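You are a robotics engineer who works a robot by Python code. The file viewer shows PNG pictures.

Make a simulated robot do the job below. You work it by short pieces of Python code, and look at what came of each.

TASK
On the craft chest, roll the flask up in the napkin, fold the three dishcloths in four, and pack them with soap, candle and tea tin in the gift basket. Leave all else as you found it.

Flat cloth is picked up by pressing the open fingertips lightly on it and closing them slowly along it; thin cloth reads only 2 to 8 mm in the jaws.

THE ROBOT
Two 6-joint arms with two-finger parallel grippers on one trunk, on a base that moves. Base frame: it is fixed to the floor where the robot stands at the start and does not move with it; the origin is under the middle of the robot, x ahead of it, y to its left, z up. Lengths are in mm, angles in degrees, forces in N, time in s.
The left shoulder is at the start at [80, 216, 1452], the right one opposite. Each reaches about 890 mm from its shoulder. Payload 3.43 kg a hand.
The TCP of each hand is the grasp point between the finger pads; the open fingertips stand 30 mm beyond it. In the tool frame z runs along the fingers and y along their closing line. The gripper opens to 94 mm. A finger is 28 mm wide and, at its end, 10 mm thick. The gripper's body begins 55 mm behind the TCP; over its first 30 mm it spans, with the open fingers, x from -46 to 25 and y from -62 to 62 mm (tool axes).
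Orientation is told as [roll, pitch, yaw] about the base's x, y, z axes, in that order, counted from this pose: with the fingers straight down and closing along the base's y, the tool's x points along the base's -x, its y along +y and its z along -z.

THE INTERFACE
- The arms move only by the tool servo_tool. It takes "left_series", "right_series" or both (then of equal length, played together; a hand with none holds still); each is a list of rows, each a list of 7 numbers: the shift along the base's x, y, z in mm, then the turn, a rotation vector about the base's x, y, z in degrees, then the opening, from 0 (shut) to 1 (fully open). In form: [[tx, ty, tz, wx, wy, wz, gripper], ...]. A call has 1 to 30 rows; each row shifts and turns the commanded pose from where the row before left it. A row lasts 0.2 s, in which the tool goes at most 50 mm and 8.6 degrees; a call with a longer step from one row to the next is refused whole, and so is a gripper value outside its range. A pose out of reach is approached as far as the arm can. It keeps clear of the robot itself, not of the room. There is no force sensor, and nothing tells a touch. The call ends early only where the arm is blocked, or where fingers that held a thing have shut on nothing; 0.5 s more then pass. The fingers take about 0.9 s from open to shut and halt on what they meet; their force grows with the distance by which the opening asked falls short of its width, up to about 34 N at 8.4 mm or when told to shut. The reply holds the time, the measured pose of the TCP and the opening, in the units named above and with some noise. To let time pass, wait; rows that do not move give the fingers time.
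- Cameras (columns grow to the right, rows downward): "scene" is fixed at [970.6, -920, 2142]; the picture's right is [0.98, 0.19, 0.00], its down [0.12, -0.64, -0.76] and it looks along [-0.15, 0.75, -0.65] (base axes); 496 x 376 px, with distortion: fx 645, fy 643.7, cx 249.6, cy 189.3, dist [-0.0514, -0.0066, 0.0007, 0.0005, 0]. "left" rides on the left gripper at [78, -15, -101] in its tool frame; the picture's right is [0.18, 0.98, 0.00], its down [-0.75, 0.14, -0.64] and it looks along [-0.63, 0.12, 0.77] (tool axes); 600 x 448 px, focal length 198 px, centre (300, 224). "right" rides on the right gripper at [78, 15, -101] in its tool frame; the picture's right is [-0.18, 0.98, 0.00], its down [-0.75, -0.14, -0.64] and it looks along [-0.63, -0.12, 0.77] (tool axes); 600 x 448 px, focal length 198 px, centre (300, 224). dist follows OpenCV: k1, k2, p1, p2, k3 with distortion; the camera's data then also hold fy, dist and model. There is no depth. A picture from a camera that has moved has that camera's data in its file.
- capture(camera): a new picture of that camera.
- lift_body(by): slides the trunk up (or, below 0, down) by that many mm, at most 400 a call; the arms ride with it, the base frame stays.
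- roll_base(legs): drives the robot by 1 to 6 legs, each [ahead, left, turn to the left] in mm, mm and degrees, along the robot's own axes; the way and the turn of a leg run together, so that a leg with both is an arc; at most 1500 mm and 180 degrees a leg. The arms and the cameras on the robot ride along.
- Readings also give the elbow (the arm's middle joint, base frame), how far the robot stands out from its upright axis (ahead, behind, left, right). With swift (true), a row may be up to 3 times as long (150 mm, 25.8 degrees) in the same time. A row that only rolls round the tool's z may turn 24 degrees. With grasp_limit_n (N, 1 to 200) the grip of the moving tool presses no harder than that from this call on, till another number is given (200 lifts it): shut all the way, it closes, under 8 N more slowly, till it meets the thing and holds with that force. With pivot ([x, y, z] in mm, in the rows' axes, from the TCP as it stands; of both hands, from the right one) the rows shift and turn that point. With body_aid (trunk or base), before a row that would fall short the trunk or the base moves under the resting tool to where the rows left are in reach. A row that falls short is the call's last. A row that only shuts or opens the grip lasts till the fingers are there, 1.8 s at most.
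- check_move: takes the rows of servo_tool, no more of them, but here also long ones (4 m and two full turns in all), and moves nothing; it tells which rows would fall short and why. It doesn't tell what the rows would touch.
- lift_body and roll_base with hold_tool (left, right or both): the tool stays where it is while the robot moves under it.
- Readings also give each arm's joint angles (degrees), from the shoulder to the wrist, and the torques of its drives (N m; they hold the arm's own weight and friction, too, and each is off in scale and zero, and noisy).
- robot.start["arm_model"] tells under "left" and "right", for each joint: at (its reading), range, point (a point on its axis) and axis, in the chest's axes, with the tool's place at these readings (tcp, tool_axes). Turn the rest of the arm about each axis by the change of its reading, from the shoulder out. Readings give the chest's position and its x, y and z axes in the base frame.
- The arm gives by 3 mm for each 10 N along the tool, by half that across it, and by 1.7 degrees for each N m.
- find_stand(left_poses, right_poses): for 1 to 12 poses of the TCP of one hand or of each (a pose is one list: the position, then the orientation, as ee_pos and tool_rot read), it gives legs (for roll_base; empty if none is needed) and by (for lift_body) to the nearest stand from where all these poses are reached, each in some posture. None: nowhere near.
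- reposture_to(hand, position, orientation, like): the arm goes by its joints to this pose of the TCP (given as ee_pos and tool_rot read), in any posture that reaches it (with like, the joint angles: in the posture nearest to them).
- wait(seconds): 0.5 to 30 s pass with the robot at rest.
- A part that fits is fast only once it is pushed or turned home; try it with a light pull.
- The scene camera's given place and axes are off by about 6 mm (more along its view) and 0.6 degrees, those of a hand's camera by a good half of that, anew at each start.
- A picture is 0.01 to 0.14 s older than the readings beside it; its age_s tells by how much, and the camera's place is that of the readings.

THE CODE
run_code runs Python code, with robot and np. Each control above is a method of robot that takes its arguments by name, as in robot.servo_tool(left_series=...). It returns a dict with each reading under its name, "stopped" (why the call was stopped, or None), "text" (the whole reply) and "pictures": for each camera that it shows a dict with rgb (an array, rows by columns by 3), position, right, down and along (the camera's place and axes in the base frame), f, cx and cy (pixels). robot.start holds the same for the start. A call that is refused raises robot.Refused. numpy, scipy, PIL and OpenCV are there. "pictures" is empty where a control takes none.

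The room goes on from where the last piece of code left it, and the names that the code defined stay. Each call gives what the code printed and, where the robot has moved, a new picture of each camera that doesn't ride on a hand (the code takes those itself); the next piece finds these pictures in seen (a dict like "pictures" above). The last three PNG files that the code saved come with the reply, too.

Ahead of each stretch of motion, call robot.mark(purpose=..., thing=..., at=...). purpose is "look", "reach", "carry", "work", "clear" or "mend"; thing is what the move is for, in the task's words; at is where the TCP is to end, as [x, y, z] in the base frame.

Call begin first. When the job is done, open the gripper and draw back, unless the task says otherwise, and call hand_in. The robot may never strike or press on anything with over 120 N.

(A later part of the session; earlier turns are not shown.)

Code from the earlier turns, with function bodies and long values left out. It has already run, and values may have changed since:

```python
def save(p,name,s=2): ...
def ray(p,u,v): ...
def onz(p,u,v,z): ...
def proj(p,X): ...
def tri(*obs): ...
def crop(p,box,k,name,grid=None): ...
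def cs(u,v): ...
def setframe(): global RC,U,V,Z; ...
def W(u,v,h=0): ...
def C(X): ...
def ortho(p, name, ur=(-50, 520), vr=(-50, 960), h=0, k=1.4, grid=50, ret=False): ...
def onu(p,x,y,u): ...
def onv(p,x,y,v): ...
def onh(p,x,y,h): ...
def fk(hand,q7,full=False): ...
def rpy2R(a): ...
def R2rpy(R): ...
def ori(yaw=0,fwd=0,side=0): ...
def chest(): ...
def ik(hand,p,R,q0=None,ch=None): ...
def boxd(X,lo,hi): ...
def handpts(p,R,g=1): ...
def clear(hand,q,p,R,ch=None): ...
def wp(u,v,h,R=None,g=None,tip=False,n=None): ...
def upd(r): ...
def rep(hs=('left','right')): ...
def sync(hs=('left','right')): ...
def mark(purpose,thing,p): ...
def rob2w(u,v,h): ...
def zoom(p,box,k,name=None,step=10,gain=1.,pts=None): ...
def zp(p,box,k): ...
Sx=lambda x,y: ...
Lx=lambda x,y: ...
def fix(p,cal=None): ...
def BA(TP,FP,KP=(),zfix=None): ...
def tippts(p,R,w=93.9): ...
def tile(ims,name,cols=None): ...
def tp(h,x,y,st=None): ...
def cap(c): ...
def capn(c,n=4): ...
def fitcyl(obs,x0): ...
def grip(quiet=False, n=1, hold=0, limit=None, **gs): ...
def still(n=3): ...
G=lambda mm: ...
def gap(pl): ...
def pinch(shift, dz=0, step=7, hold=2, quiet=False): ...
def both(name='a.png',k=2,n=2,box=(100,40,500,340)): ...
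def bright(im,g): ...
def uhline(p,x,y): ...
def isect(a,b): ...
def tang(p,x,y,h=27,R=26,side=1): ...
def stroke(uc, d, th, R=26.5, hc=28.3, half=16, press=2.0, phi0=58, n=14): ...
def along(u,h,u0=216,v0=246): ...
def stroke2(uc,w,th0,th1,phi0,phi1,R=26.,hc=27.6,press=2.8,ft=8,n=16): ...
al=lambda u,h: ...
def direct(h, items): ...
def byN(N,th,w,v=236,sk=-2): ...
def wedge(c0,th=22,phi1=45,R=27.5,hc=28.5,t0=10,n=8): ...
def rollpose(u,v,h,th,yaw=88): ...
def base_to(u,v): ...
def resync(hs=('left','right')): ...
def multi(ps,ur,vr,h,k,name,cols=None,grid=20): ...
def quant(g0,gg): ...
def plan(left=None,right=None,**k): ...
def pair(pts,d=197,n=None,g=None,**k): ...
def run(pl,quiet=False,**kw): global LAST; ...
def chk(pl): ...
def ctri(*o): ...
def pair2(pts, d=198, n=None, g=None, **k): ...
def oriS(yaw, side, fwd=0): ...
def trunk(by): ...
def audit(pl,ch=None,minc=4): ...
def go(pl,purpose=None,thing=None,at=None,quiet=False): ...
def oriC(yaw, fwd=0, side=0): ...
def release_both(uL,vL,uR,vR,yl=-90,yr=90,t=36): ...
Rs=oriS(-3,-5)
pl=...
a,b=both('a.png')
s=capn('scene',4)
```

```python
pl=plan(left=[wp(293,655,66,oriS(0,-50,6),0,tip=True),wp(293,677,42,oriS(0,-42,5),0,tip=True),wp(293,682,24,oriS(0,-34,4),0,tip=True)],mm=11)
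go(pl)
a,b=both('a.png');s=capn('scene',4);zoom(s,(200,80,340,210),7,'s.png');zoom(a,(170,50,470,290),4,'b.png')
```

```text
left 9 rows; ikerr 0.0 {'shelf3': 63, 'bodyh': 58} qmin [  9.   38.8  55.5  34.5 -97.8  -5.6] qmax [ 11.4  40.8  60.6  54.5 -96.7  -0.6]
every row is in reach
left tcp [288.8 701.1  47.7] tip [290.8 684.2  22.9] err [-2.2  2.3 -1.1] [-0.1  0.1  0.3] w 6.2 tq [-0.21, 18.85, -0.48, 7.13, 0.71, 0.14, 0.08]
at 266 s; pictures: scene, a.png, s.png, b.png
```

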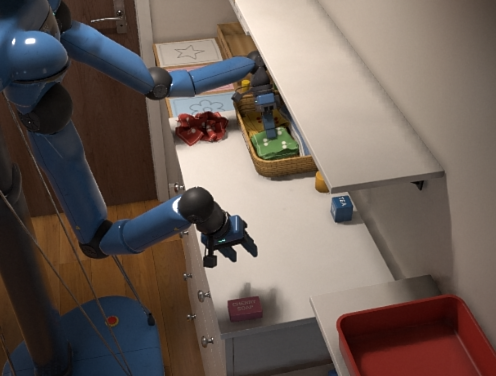

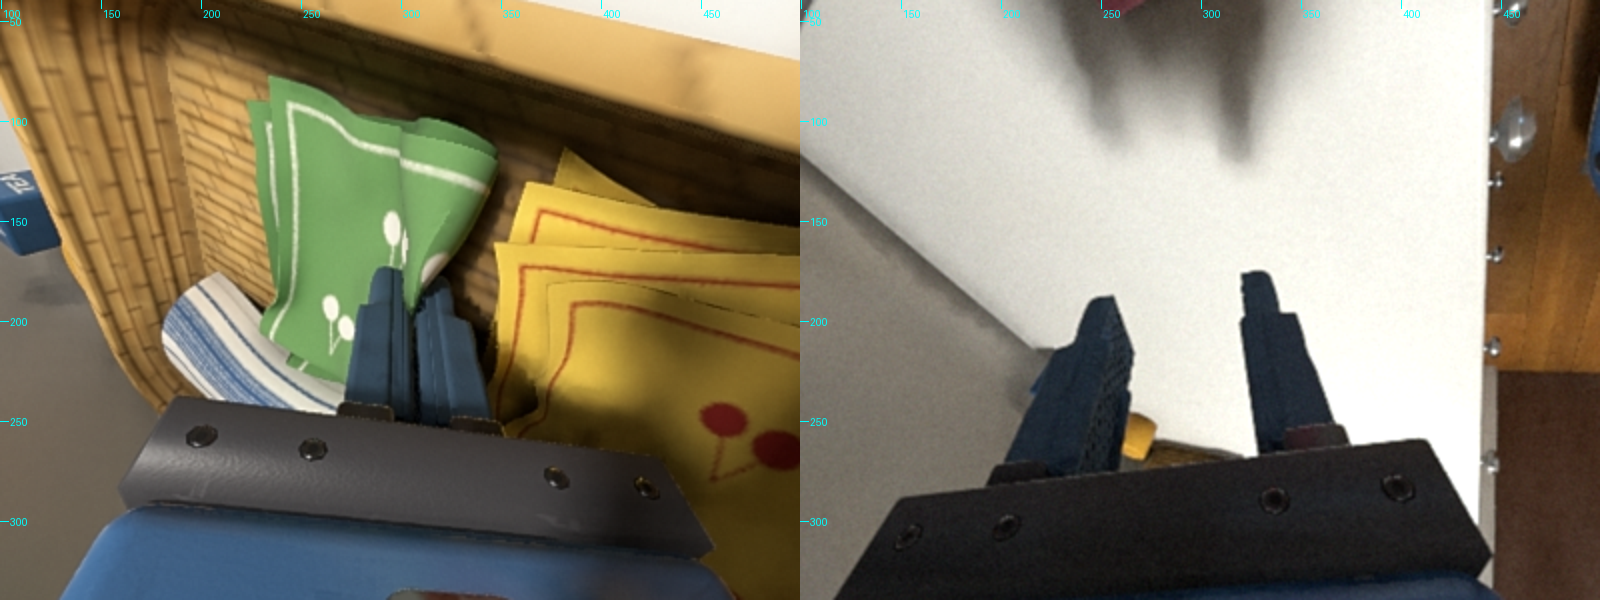

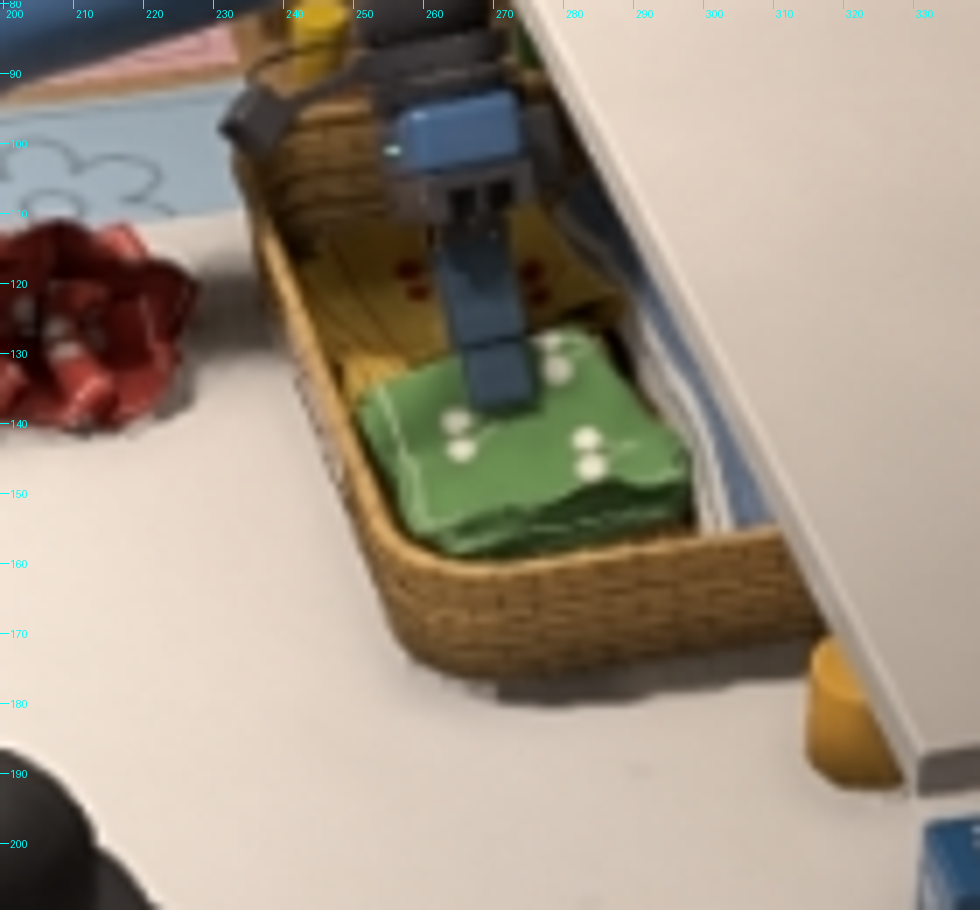

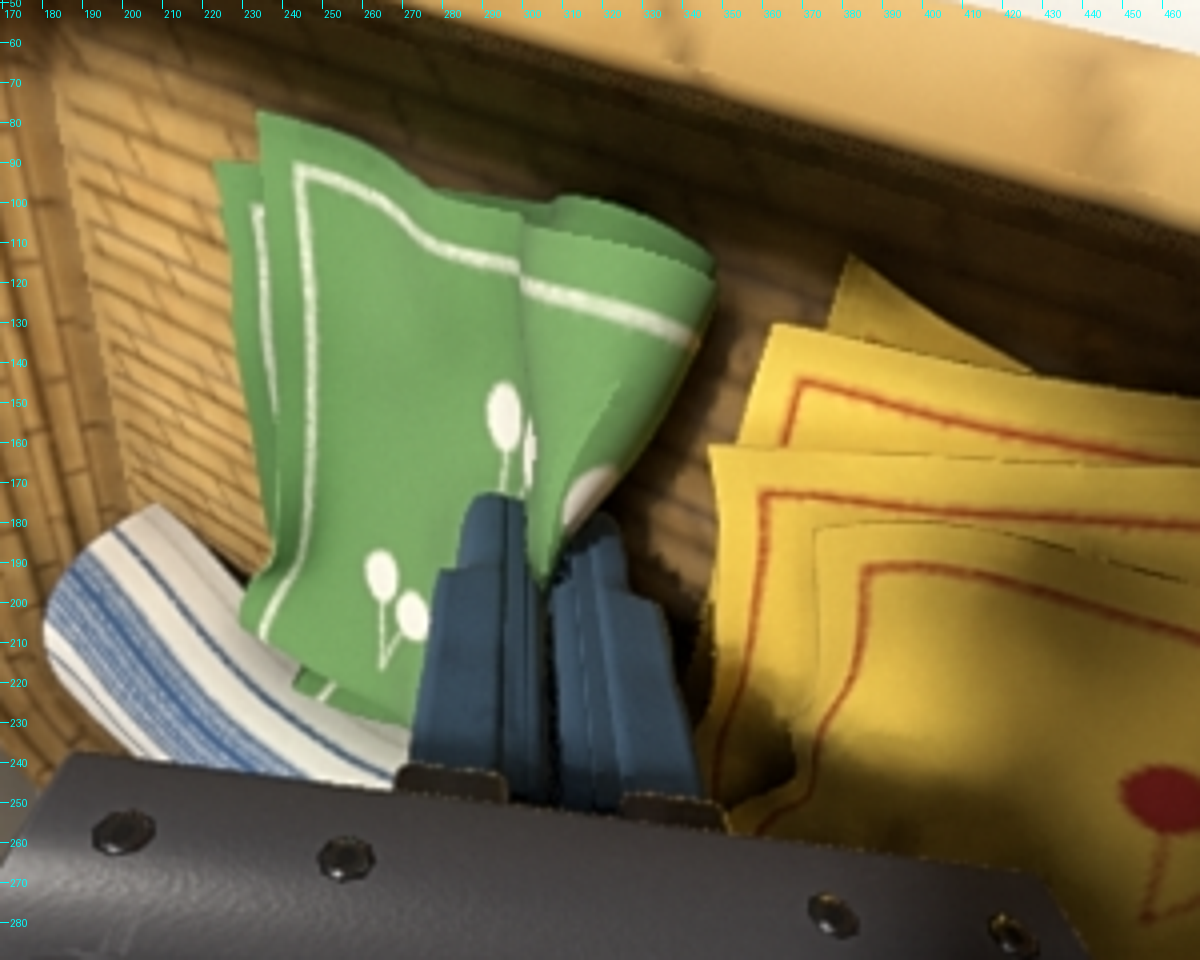

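```python
for nm,(x,y) in dict(g1=(223,90),g2=(234,77),g3=(230,202),y1=(382,113),y2=(362,131),y3=(346,161),y4=(348,205),wall=(185,90),wall2=(200,170),roll=(208,176)).items():
    print(nm,[onh(a,x,y,h).round() for h in (9,18,28)])
multi([a,s],(200,400),(510,780),14,2.5,'m.png',cols=2)
```

```text
g1 [array([249., 585.,   9.]), array([246., 596.,  18.]), array([242., 609.,  28.])]
g2 [array([237., 599.,   9.]), array([235., 609.,  18.]), array([232., 621.,  28.])]
g3 [array([370., 580.,   9.]), array([358., 592.,  18.]), array([345., 605.,  28.])]
y1 [array([228., 715.,   9.]), array([226., 717.,  18.]), array([224., 719.,  28.])]
y2 [array([240., 708.,   9.]), array([237., 711.,  18.]), array([234., 713.,  28.])]
y3 [array([261., 705.,   9.]), array([256., 708.,  18.]), array([252., 711.,  28.])]
y4 [array([291., 718.,   9.]), array([285., 720.,  18.]), array([278., 722.,  28.])]
wall [array([262., 530.,   9.]), array([258., 545.,  18.]), array([254., 562.,  28.])]
wall2 [array([349., 528.,   9.]), array([339., 543.,  18.]), array([327., 560.,  28.])]
roll [array([351., 543.,   9.]), array([340., 557.,  18.]), array([329., 573.,  28.])]
[array([203., 743., 136.]), array([-135., -894., 1194.])]
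at 266 s; pictures: m.png
```

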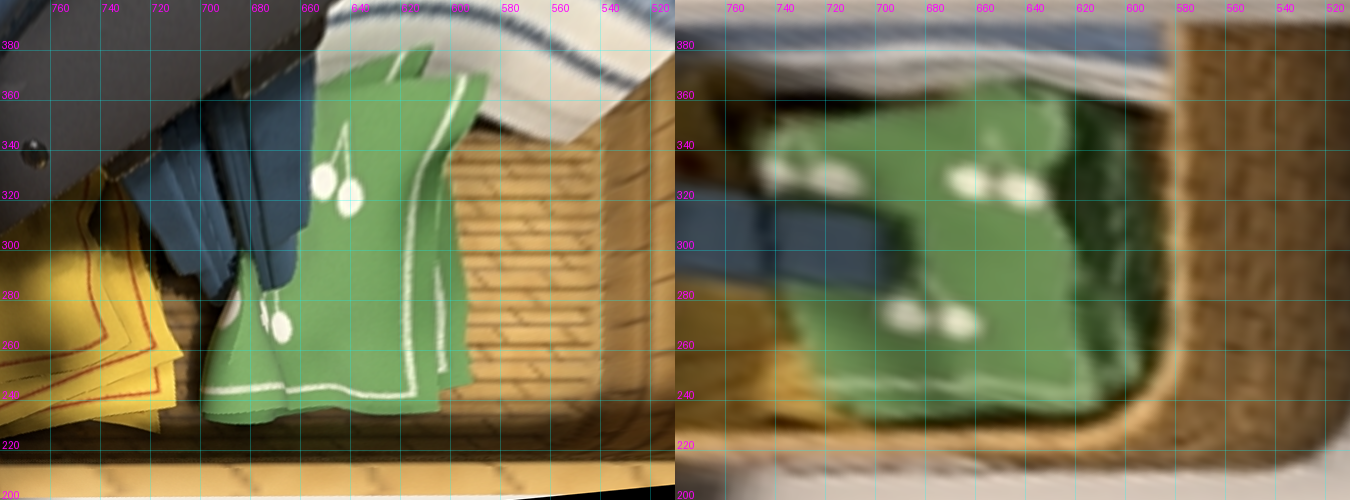

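```python
Rq=oriS(0,-34,4);g=G(26)
mark('clear','green dishcloth',W(110,760,130))
run(direct('left',[(W(293,682,26),Rq,g),(W(293,682,28),Rq,g),(W(293,682,28),Rq,g),(W(293,682,28),Rq,g),(W(293,689,33),Rq,g),(W(293,698,39),oriS(0,-32,5),g),(W(292,708,48),oriS(0,-30,6),g),(W(290,715,64),oriS(0,-27,9),g)]))
a=capn('left',3);s=capn('scene',4);zoom(a,(130,40,450,290),4,'b.png')
```

```text
left tcp [283.1 731.8  90.2] tip [287.8 718.2  63.8] err [-2.3  3.2 -0.2] [ 0.  -0.2  0.3] w 26.4 tq [0.23, 18.76, -0.5, 7.05, 0.65, 0.24, 0.01]
at 269 s; pictures: scene, b.png
```

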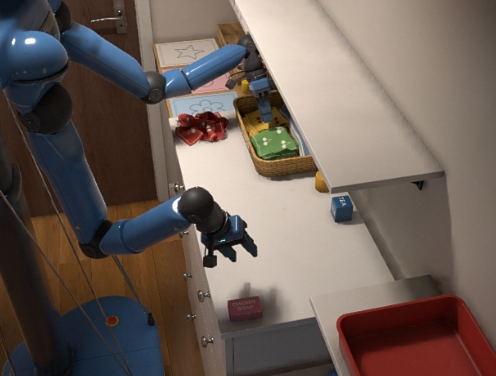

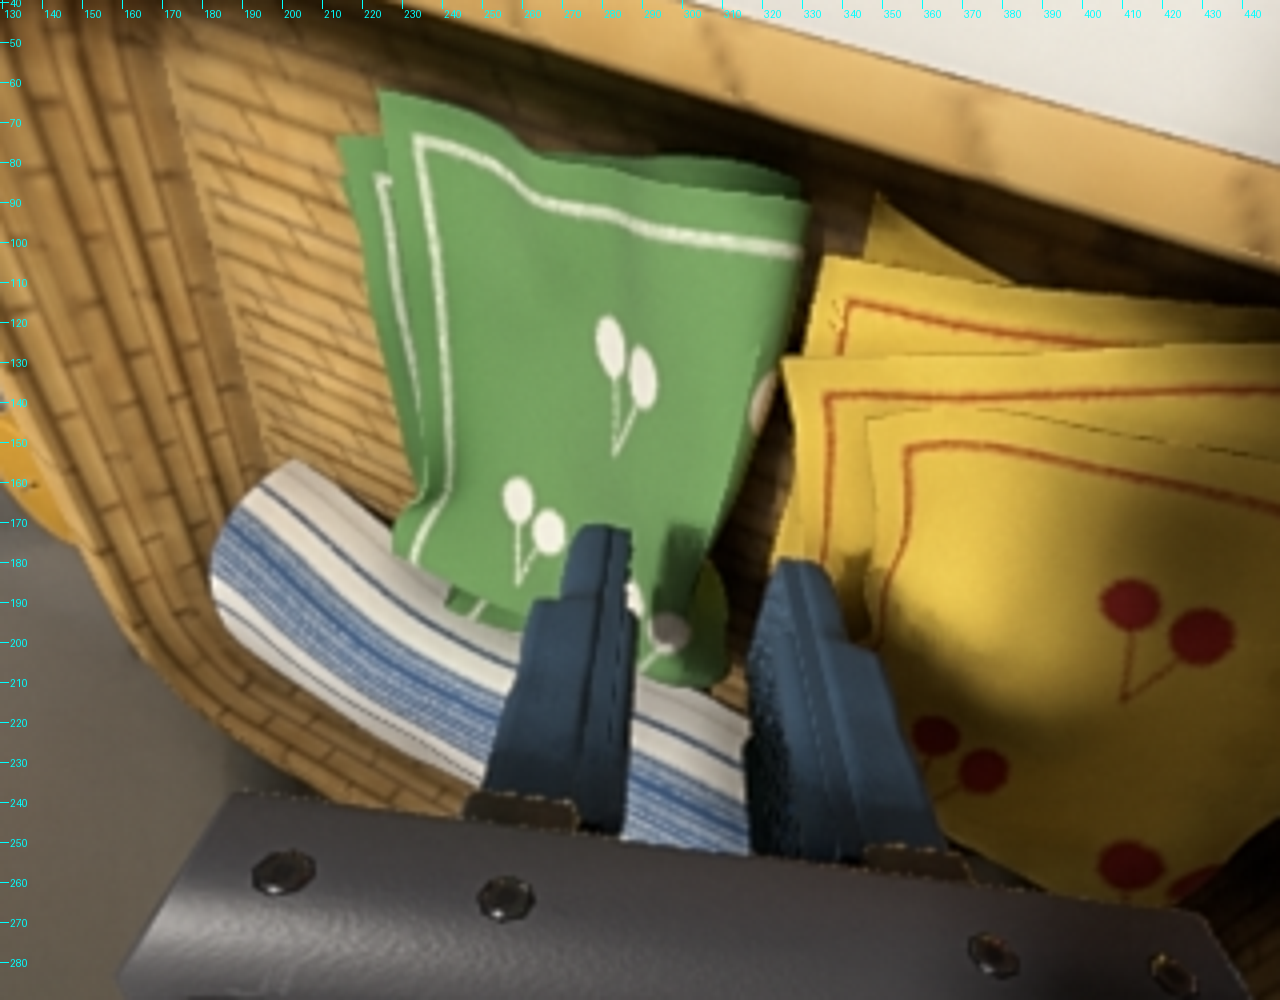

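```python
pl=plan(left=[wp(262,728,100,oriS(-5,-18,16),G(44),tip=True),wp(190,760,105,ori(-25,20,-6),G(44),tip=True),wp(105,810,85,ori(-60,14),G(44),tip=True)],mm=25)
go(pl,'reach','red dishcloth',W(60,840,150));trunk(85)
a,b=both('a.png');s=capn('scene',6)
multi([a,s],(-20,230),(680,930),4,3.5,'m.png',cols=2)
```

```text
left 13 rows; ikerr 15.4 {'shelf': 8, 'bodyh': 65} qmin [   8.6    8.2   76.6    3.9 -115.   -71.8] qmax [  14.2   36.   124.2   27.4 -104.6   -2.2]
left hand would fall short: row 9, 10, 11, 13 (row 9: joint 5 at its end (1 is at the shoulder); short by 18.0 mm and 6.0 degrees; the last pose is in reach with the trunk moved by 50.0 mm; with body_aid the robot looks for a place from which the rows are in reach)
Traceback (most recent call last):
  File "code113", line 2, in <module>
    go(pl,'reach','red dishcloth',W(60,840,150));trunk(85)
    ~~^^^^^^^^^^^^^^^^^^^^^^^^^^^^^^^^^^^^^^^^^^
  File "code82", line 18, in go
    assert a and b,'path refused'
           ^^^^^^^
AssertionError: path refused
at 269 s; pictures: scene
```

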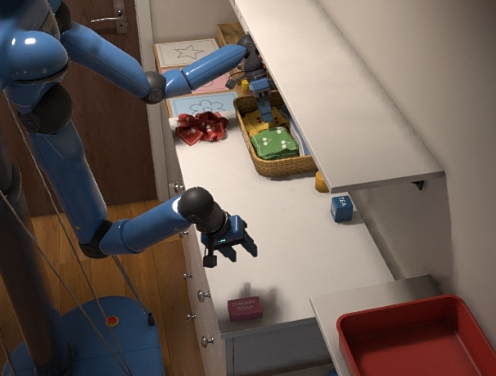

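```python
pl=plan(left=[wp(262,728,96,oriS(-5,-20,20),G(44),tip=True),wp(190,760,100,ori(-25,28,-8),G(44),tip=True),wp(125,810,75,ori(-60,28),G(44),tip=True)],mm=25)
print(audit(pl),chk(pl))
```

```text
left 14 rows; ikerr 0.0 {'shelf': 20, 'bodyh': 59} qmin [  10.2    3.3   77.2    7.4 -106.3  -72.1] qmax [  15.6   35.3  126.3   28.  -102.4   -2.4]
every row is in reach
True True
at 269 s; pictures: scene
```

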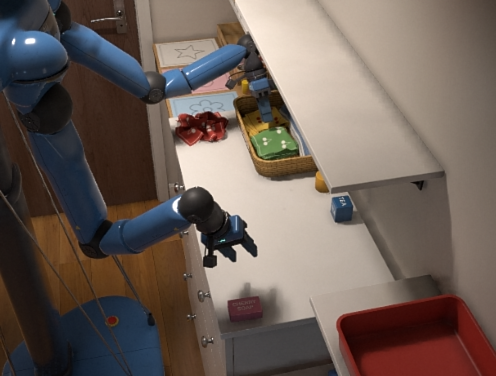

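```python
go(pl,'reach','red dishcloth',W(110,805,185));trunk(85)
a,b=both('a.png');s=capn('scene',6)
multi([a,s],(-20,230),(680,930),4,3.5,'m.png',cols=2);zoom(a,(130,40,370,240),6,'b.png')
```

```text
left 14 rows; ikerr 0.0 {'shelf': 20, 'bodyh': 59} qmin [  10.2    3.3   77.2    7.4 -106.3  -72.1] qmax [  15.6   35.3  126.3   28.  -102.4   -2.4]
every row is in reach
left tcp [108.6 812.6 100.4] tip [122.7 812.5  73.9] err [-2.3  2.6 -1.1] [-0.2  0.1  0.1] w 44.3 tq [-0.46, 8.37, -0.54, 7.12, 0.13, 0.66, 0.05]
None [177.2, 261.2, 1502.7]
left tcp [108.  812.9 185.6] tip [122.1 812.9 159.1] err [-2.3  2.6 -1.1] [-0.3  0.1  0.2] w 44.3 tq [0.02, 8.64, -0.52, 7.15, 0.22, 0.54, 0.06]
right tcp [ 75.4 147.2 197.3] tip [ 89.4 151.2 171.1] err [0.2 1.  0.9] [-0.1 -0.  -0.1] w 44.0 tq [-0.36, 9.89, -0.07, 6.7, 0.22, 0.37, 0.01]
[array([ 13., 873., 251.]), array([-135., -894., 1194.])]
at 274 s; pictures: scene, a.png, m.png, b.png
```

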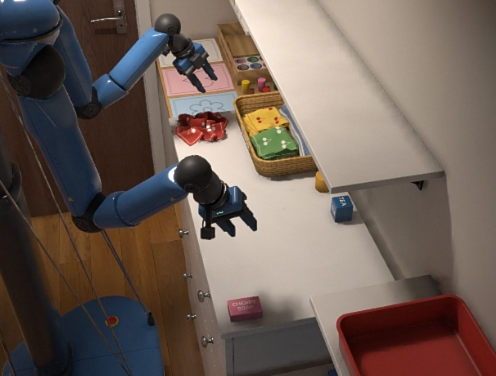

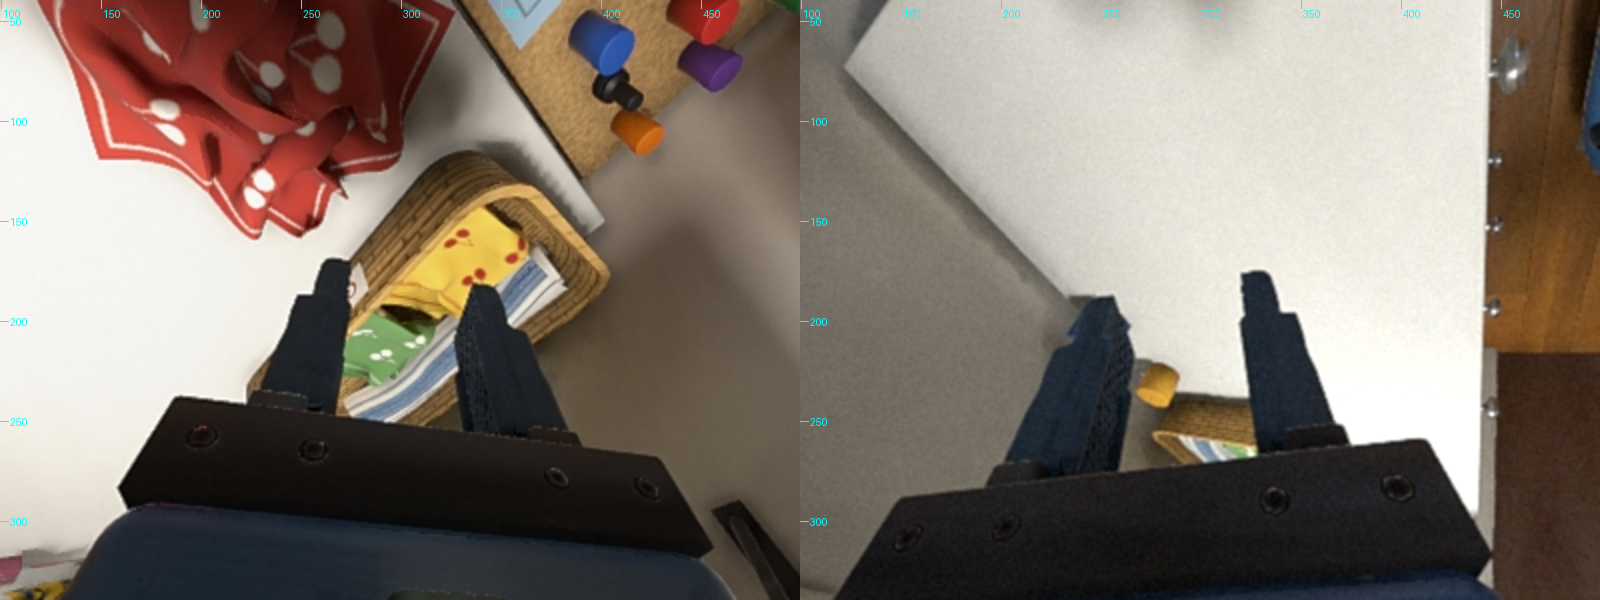

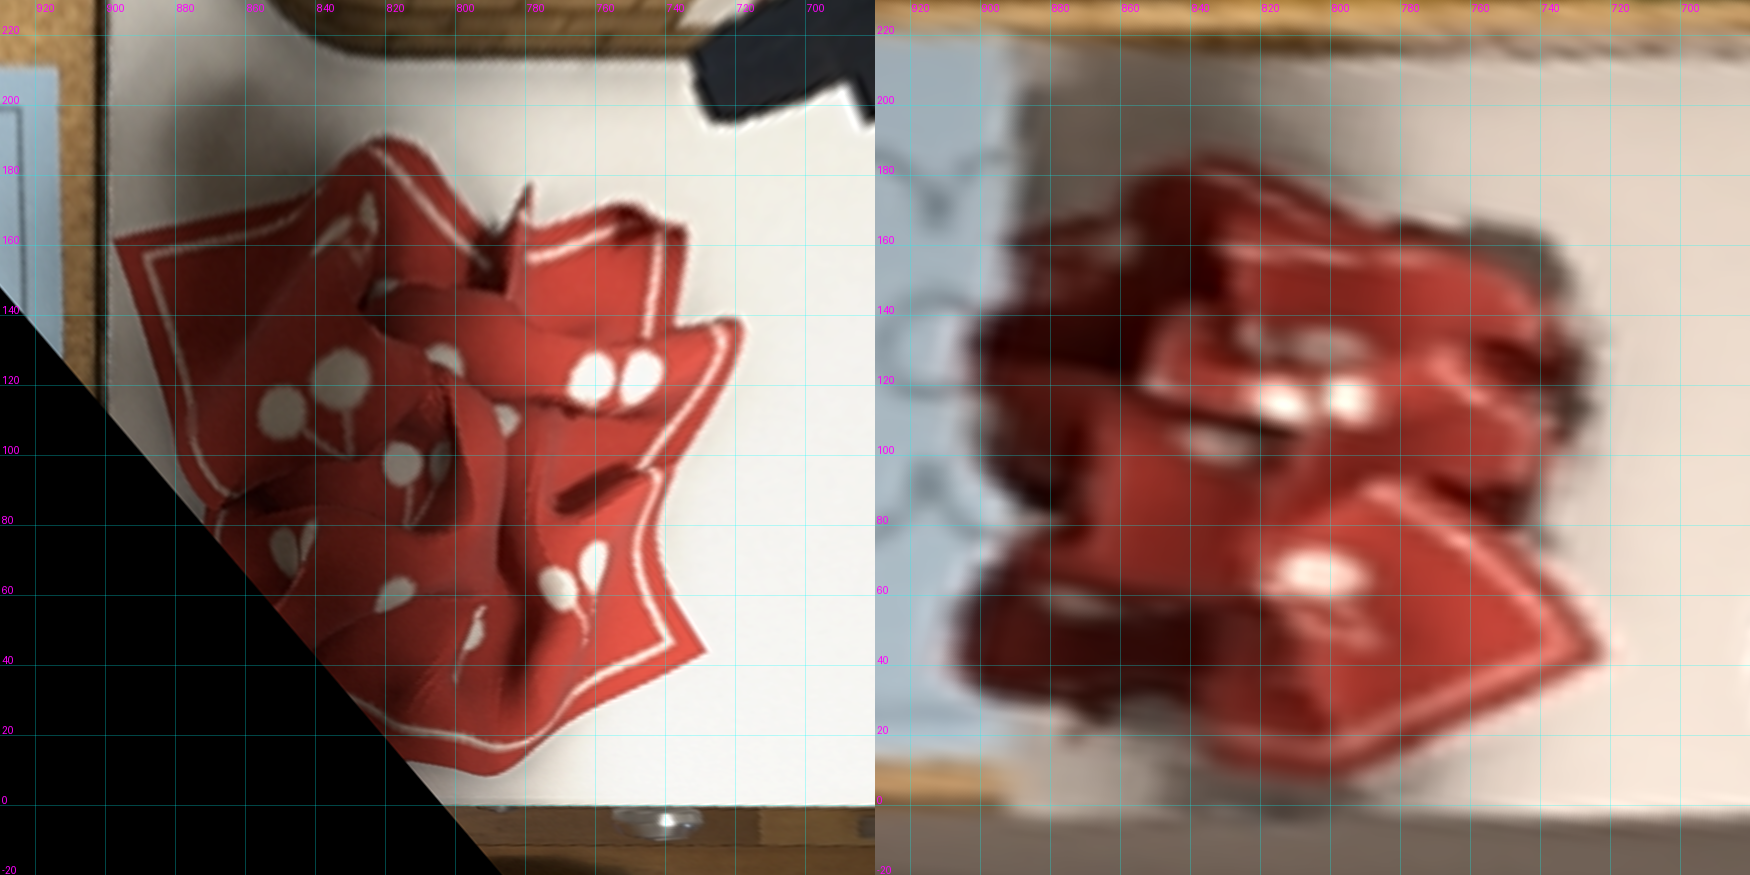

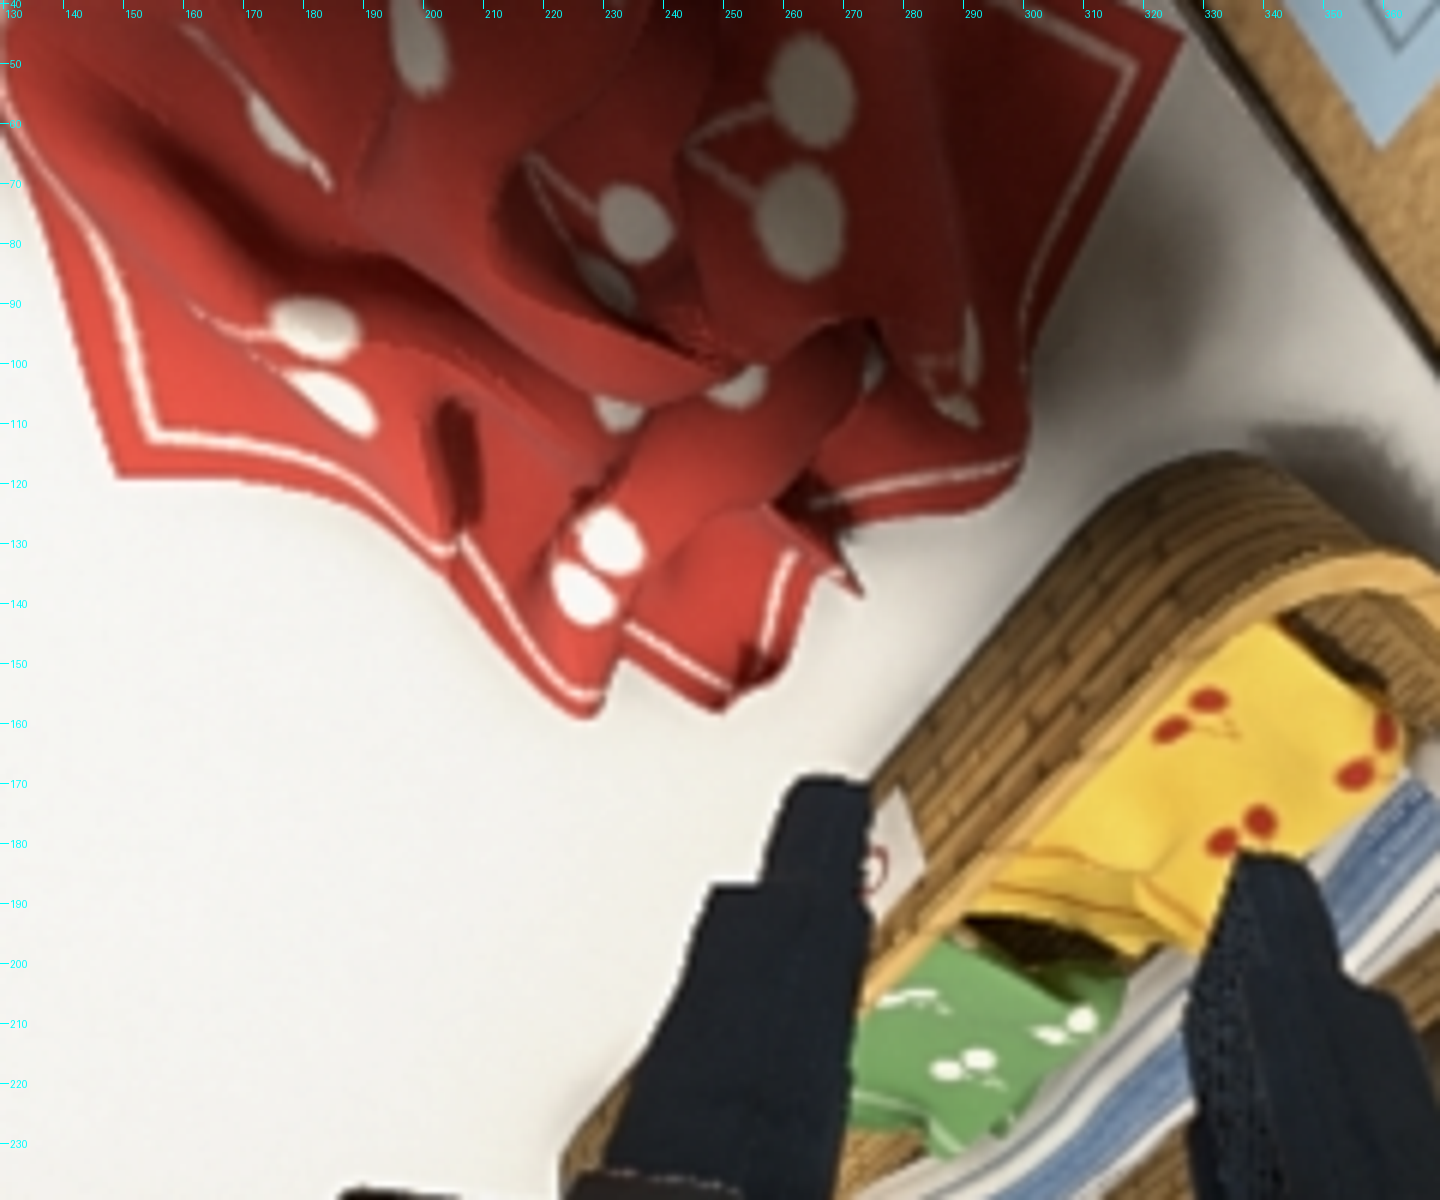

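```python
Rr=oriC(116,1.5)
pl=plan(left=[wp(100,870,160,ori(-75,22),G(44),tip=True),wp(70,905,150,ori(-85,16),G(44),tip=True)],
        right=[wp(85,420,130,oriC(92,20),G(44),tip=True),wp(60,690,75,oriC(112,6),G(44),tip=True),wp(50,747,40,Rr,G(44),tip=True)],mm=35)
print(audit(pl),chk(pl))
```

```text
left 19 rows; ikerr 2.6 {} qmin [  16.2    3.5  122.     7.6 -115.  -110.9] qmax [  30.9    8.1  126.2    9.9 -102.8  -73.3]
right 19 rows; ikerr 0.0 {} qmin [ -52.8   -1.6   56.9   -7.5 -108.7  -94.3] qmax [ 28.6  37.4 131.5  20.6 -92.9 -63.4]
gap 83
every row is in reach
True True
at 274 s; pictures: scene
```

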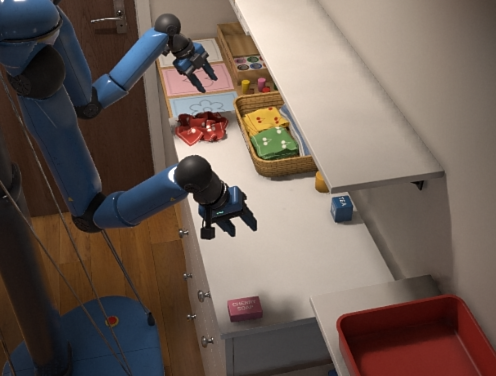

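```python
t=plan(right=[wp(85,420,130,oriC(92,20),G(44),tip=True),wp(60,690,75,oriC(112,6),G(44),tip=True),wp(50,747,40,Rr,G(44),tip=True),wp(50,749,-1,Rr,G(44),tip=True),wp(60,720,25,Rr,G(44),tip=True),wp(110,600,30,oriC(100,5),G(44),tip=True)],mm=45)
print(audit(t),chk(t))
pl=plan(left=[wp(100,865,150,ori(-75,26),G(44),tip=True),wp(75,900,130,ori(-85,22),G(44),tip=True)],
        right=[wp(85,420,130,oriC(92,20),G(44),tip=True),wp(60,690,75,oriC(112,6),G(44),tip=True),wp(50,747,38,Rr,G(44),tip=True)],mm=35)
print(audit(pl),chk(pl))
```

```text
right 20 rows; ikerr 0.0 {} qmin [ -52.8   -1.6   51.2   -7.5 -108.7  -94.1] qmax [ 27.8  37.8 131.5  20.1 -87.3 -62.5]
right hand would fall short: row 15 (row 15: the arm would meet the other arm; short by 39.0 mm and 3.0 degrees; another posture of the arm reaches the last pose; with body_aid the robot looks for a place from which the rows are in reach)
True False
left 19 rows; ikerr 0.0 {} qmin [  16.1    3.1  122.3    7.6 -106.2 -111.4] qmax [  31.8    3.4  126.3   11.8 -102.5  -73.3]
right 19 rows; ikerr 0.0 {} qmin [ -52.8   -1.6   56.5   -7.5 -108.7  -94.3] qmax [ 28.6  37.4 131.5  20.6 -92.6 -63.4]
gap 67
every row is in reach
True True
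at 274 s; pictures: scene
```

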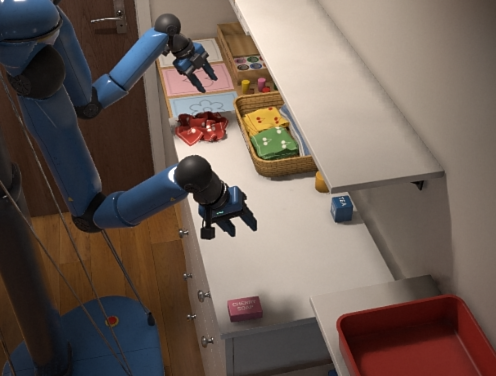

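```python
go(pl,'reach','red dishcloth',W(50,749,30))
a,b=both('a.png')
multi([a,b],(-20,200),(680,920),3,3.5,'m.png',cols=2,grid=10)
```

```text
left 19 rows; ikerr 0.0 {} qmin [  16.1    3.1  122.3    7.6 -106.2 -111.4] qmax [  31.8    3.4  126.3   11.8 -102.5  -73.3]
right 19 rows; ikerr 0.0 {} qmin [ -52.8   -1.6   56.5   -7.5 -108.7  -94.3] qmax [ 28.6  37.4 131.5  20.6 -92.6 -63.4]
gap 67
every row is in reach
left tcp [ 62.2 902.3 156.6] tip [ 73.4 902.2 128.8] err [-1.6  2.3 -1.2] [-0.1  0.1 -0.1] w 44.3 tq [-0.33, 8.49, -0.56, 7.01, 0.22, 0.44, 0.07]
right tcp [ 49.3 748.   69.6] tip [ 50.1 748.3  39.6] err [0.  1.3 1.6] [-0.  -0.1  0.2] w 44.0 tq [0.47, 19.87, -0.07, 7.56, -0.04, 0.0, -0.11]
[array([  4., 979., 243.]), array([ 64., 669., 165.])]
at 278 s; pictures: scene, a.png, m.png
```

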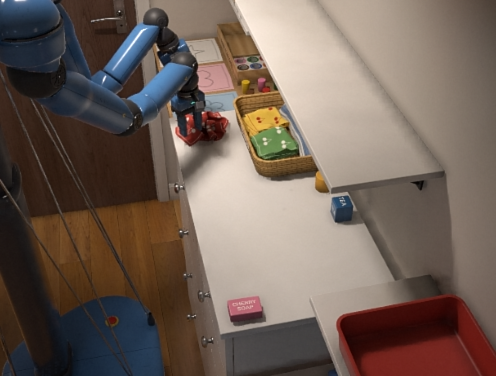

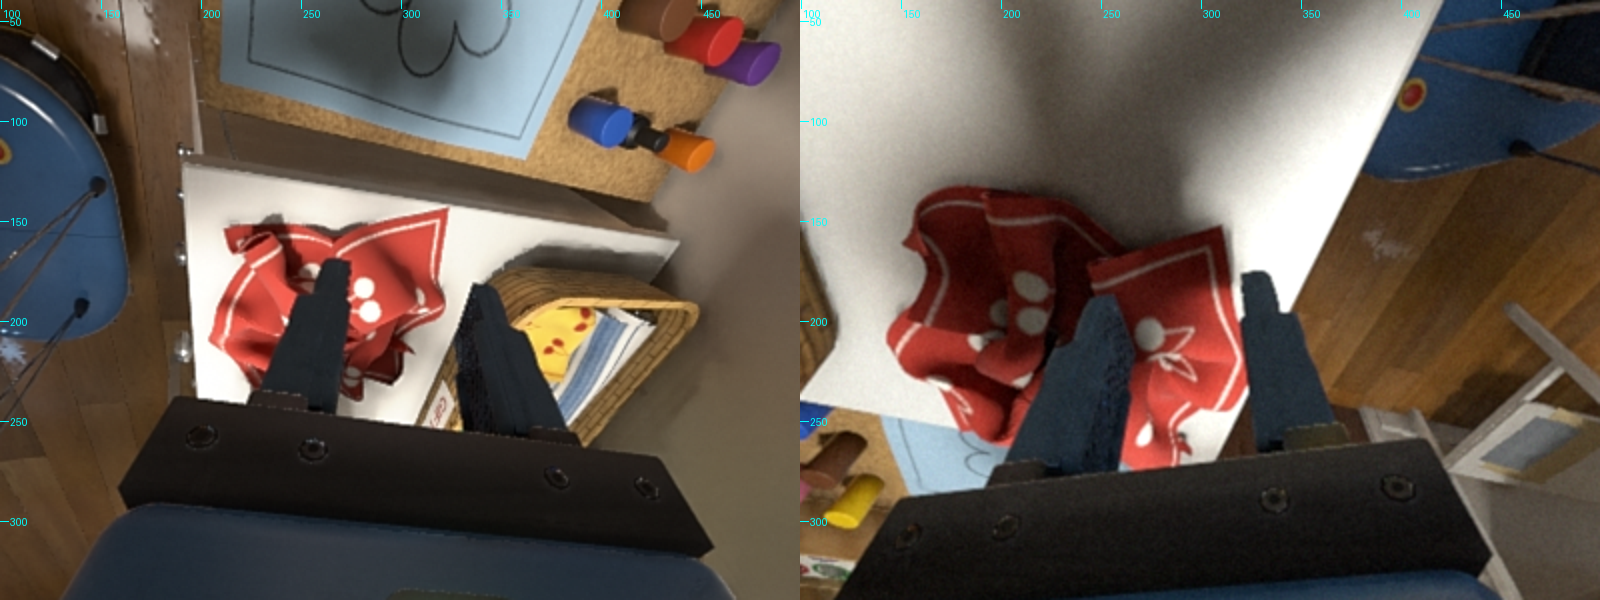

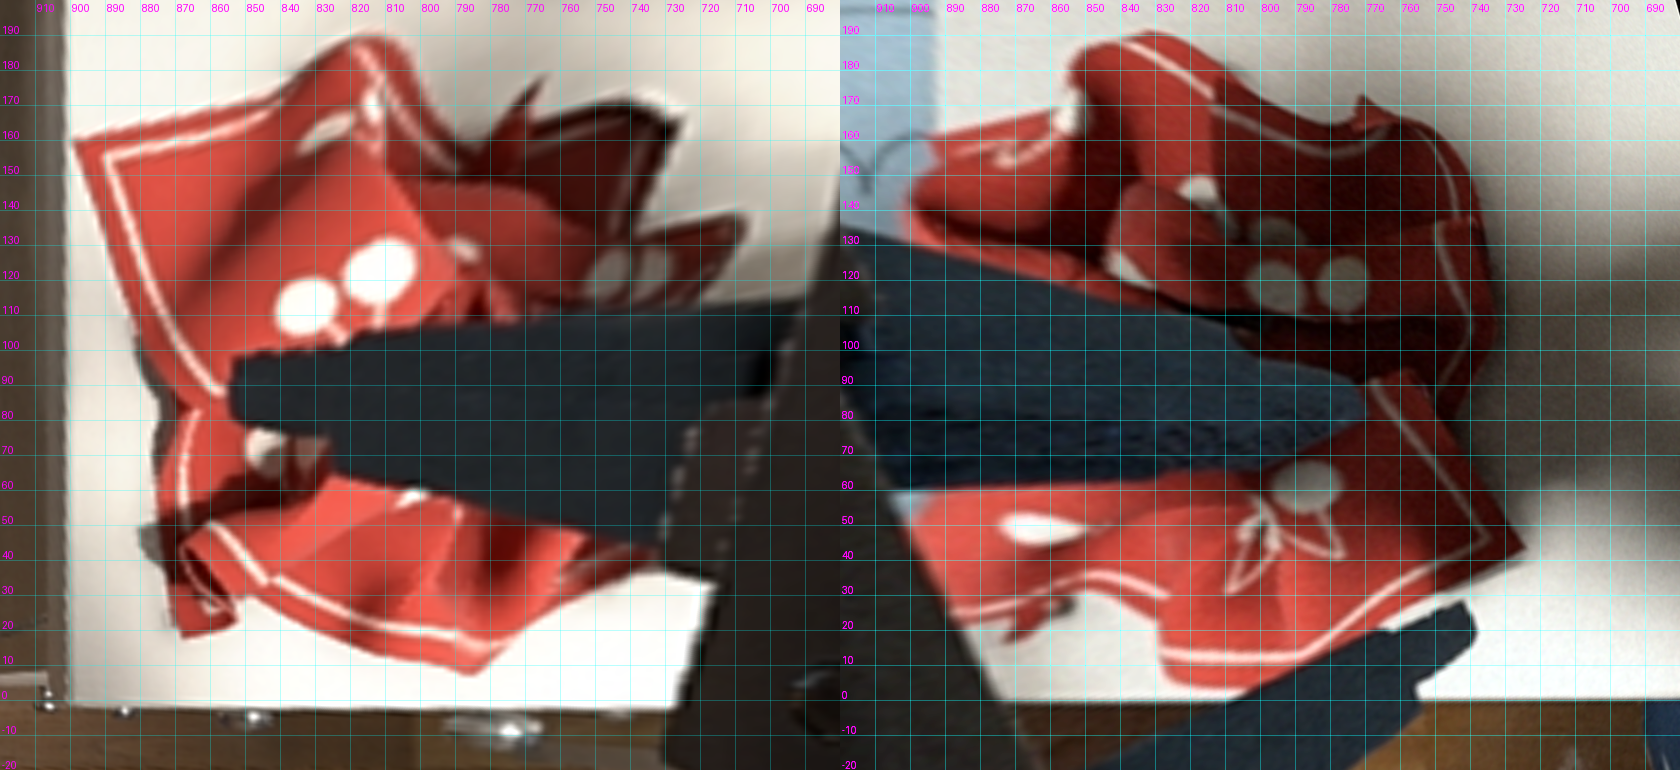

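```python
pl=direct('right',[(W(49.5,746.5,24),Rr,G(44)),(W(49.5,746.5,11),Rr,G(44)),(W(49.5,746.5,3),Rr,G(44)),(W(49.5,746.5,-.8),Rr,G(44))])
assert chk(pl);run(pl)
pinch(dict(right=-2*(.9*U+.44*V)),dz=.4,step=6)
a,b=both('a.png')
```

```text
every row is in reach
right tcp [ 49.6 747.1  32.8] tip [ 50.4 747.4   2.8] err [0.8 0.9 3.6] [-0.  -0.1  0.1] w 44.3 tq [0.33, 17.73, -0.37, 5.21, -0.01, 0.33, -0.11]
right tcp [ 47.8 746.7  32.8] tip [ 48.6 747.    2.8] err [0.8 1.4 3.2] [-0.  -0.1  0.2] w 2.8 tq [-0.55, 18.23, 0.23, 6.03, 0.03, -0.29, -0.03]
at 288 s; pictures: scene, a.png
```

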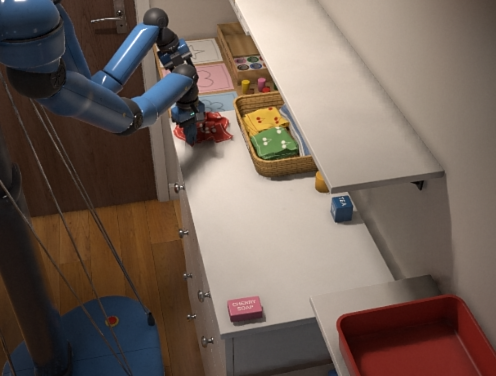

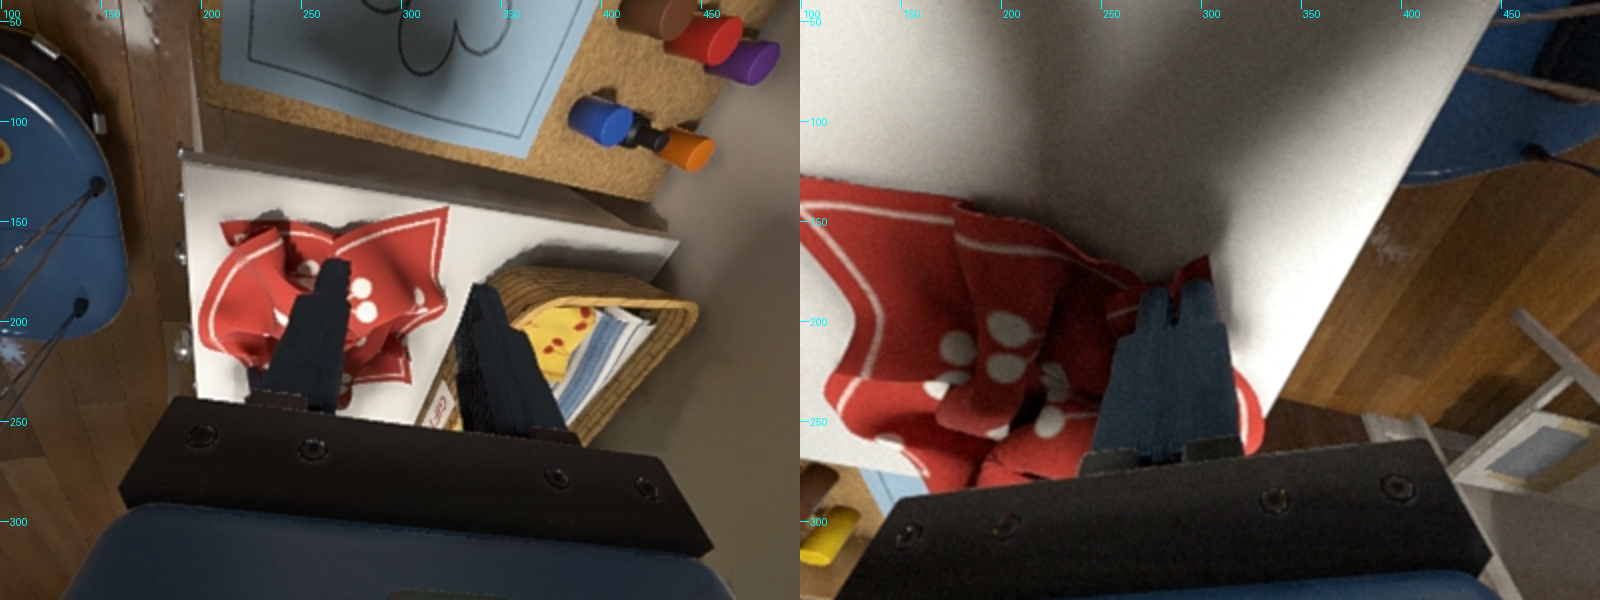

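```python
pl=plan(right=[wp(56,738,18,Rr,0,tip=True),wp(80,695,34,oriC(108,5),0,tip=True),wp(100,645,36,oriC(102,8),0,tip=True)],mm=16)
go(pl,'work','red dishcloth',W(100,645,66))
a,b=both('a.png');s=capn('scene',4)
multi([a,b],(-20,220),(620,920),3,3,'m.png',cols=2,grid=20)
```

```text
right 9 rows; ikerr 0.0 {} qmin [-52.5  25.1  50.8  -4.1 -94.8 -64.2] qmax [-43.3  37.5  76.6  -0.7 -87.  -59.4]
every row is in reach
right tcp [ 96.4 645.2  67.9] tip [100.5 646.1  38.2] err [0.5 1.1 2.2] [-0. -0. -0.] w 2.8 tq [-0.01, 17.14, 0.0, 7.23, -0.12, -0.03, -0.06]
[array([  4., 979., 243.]), array([ 80., 563., 160.])]
at 290 s; pictures: scene, a.png, m.png
```

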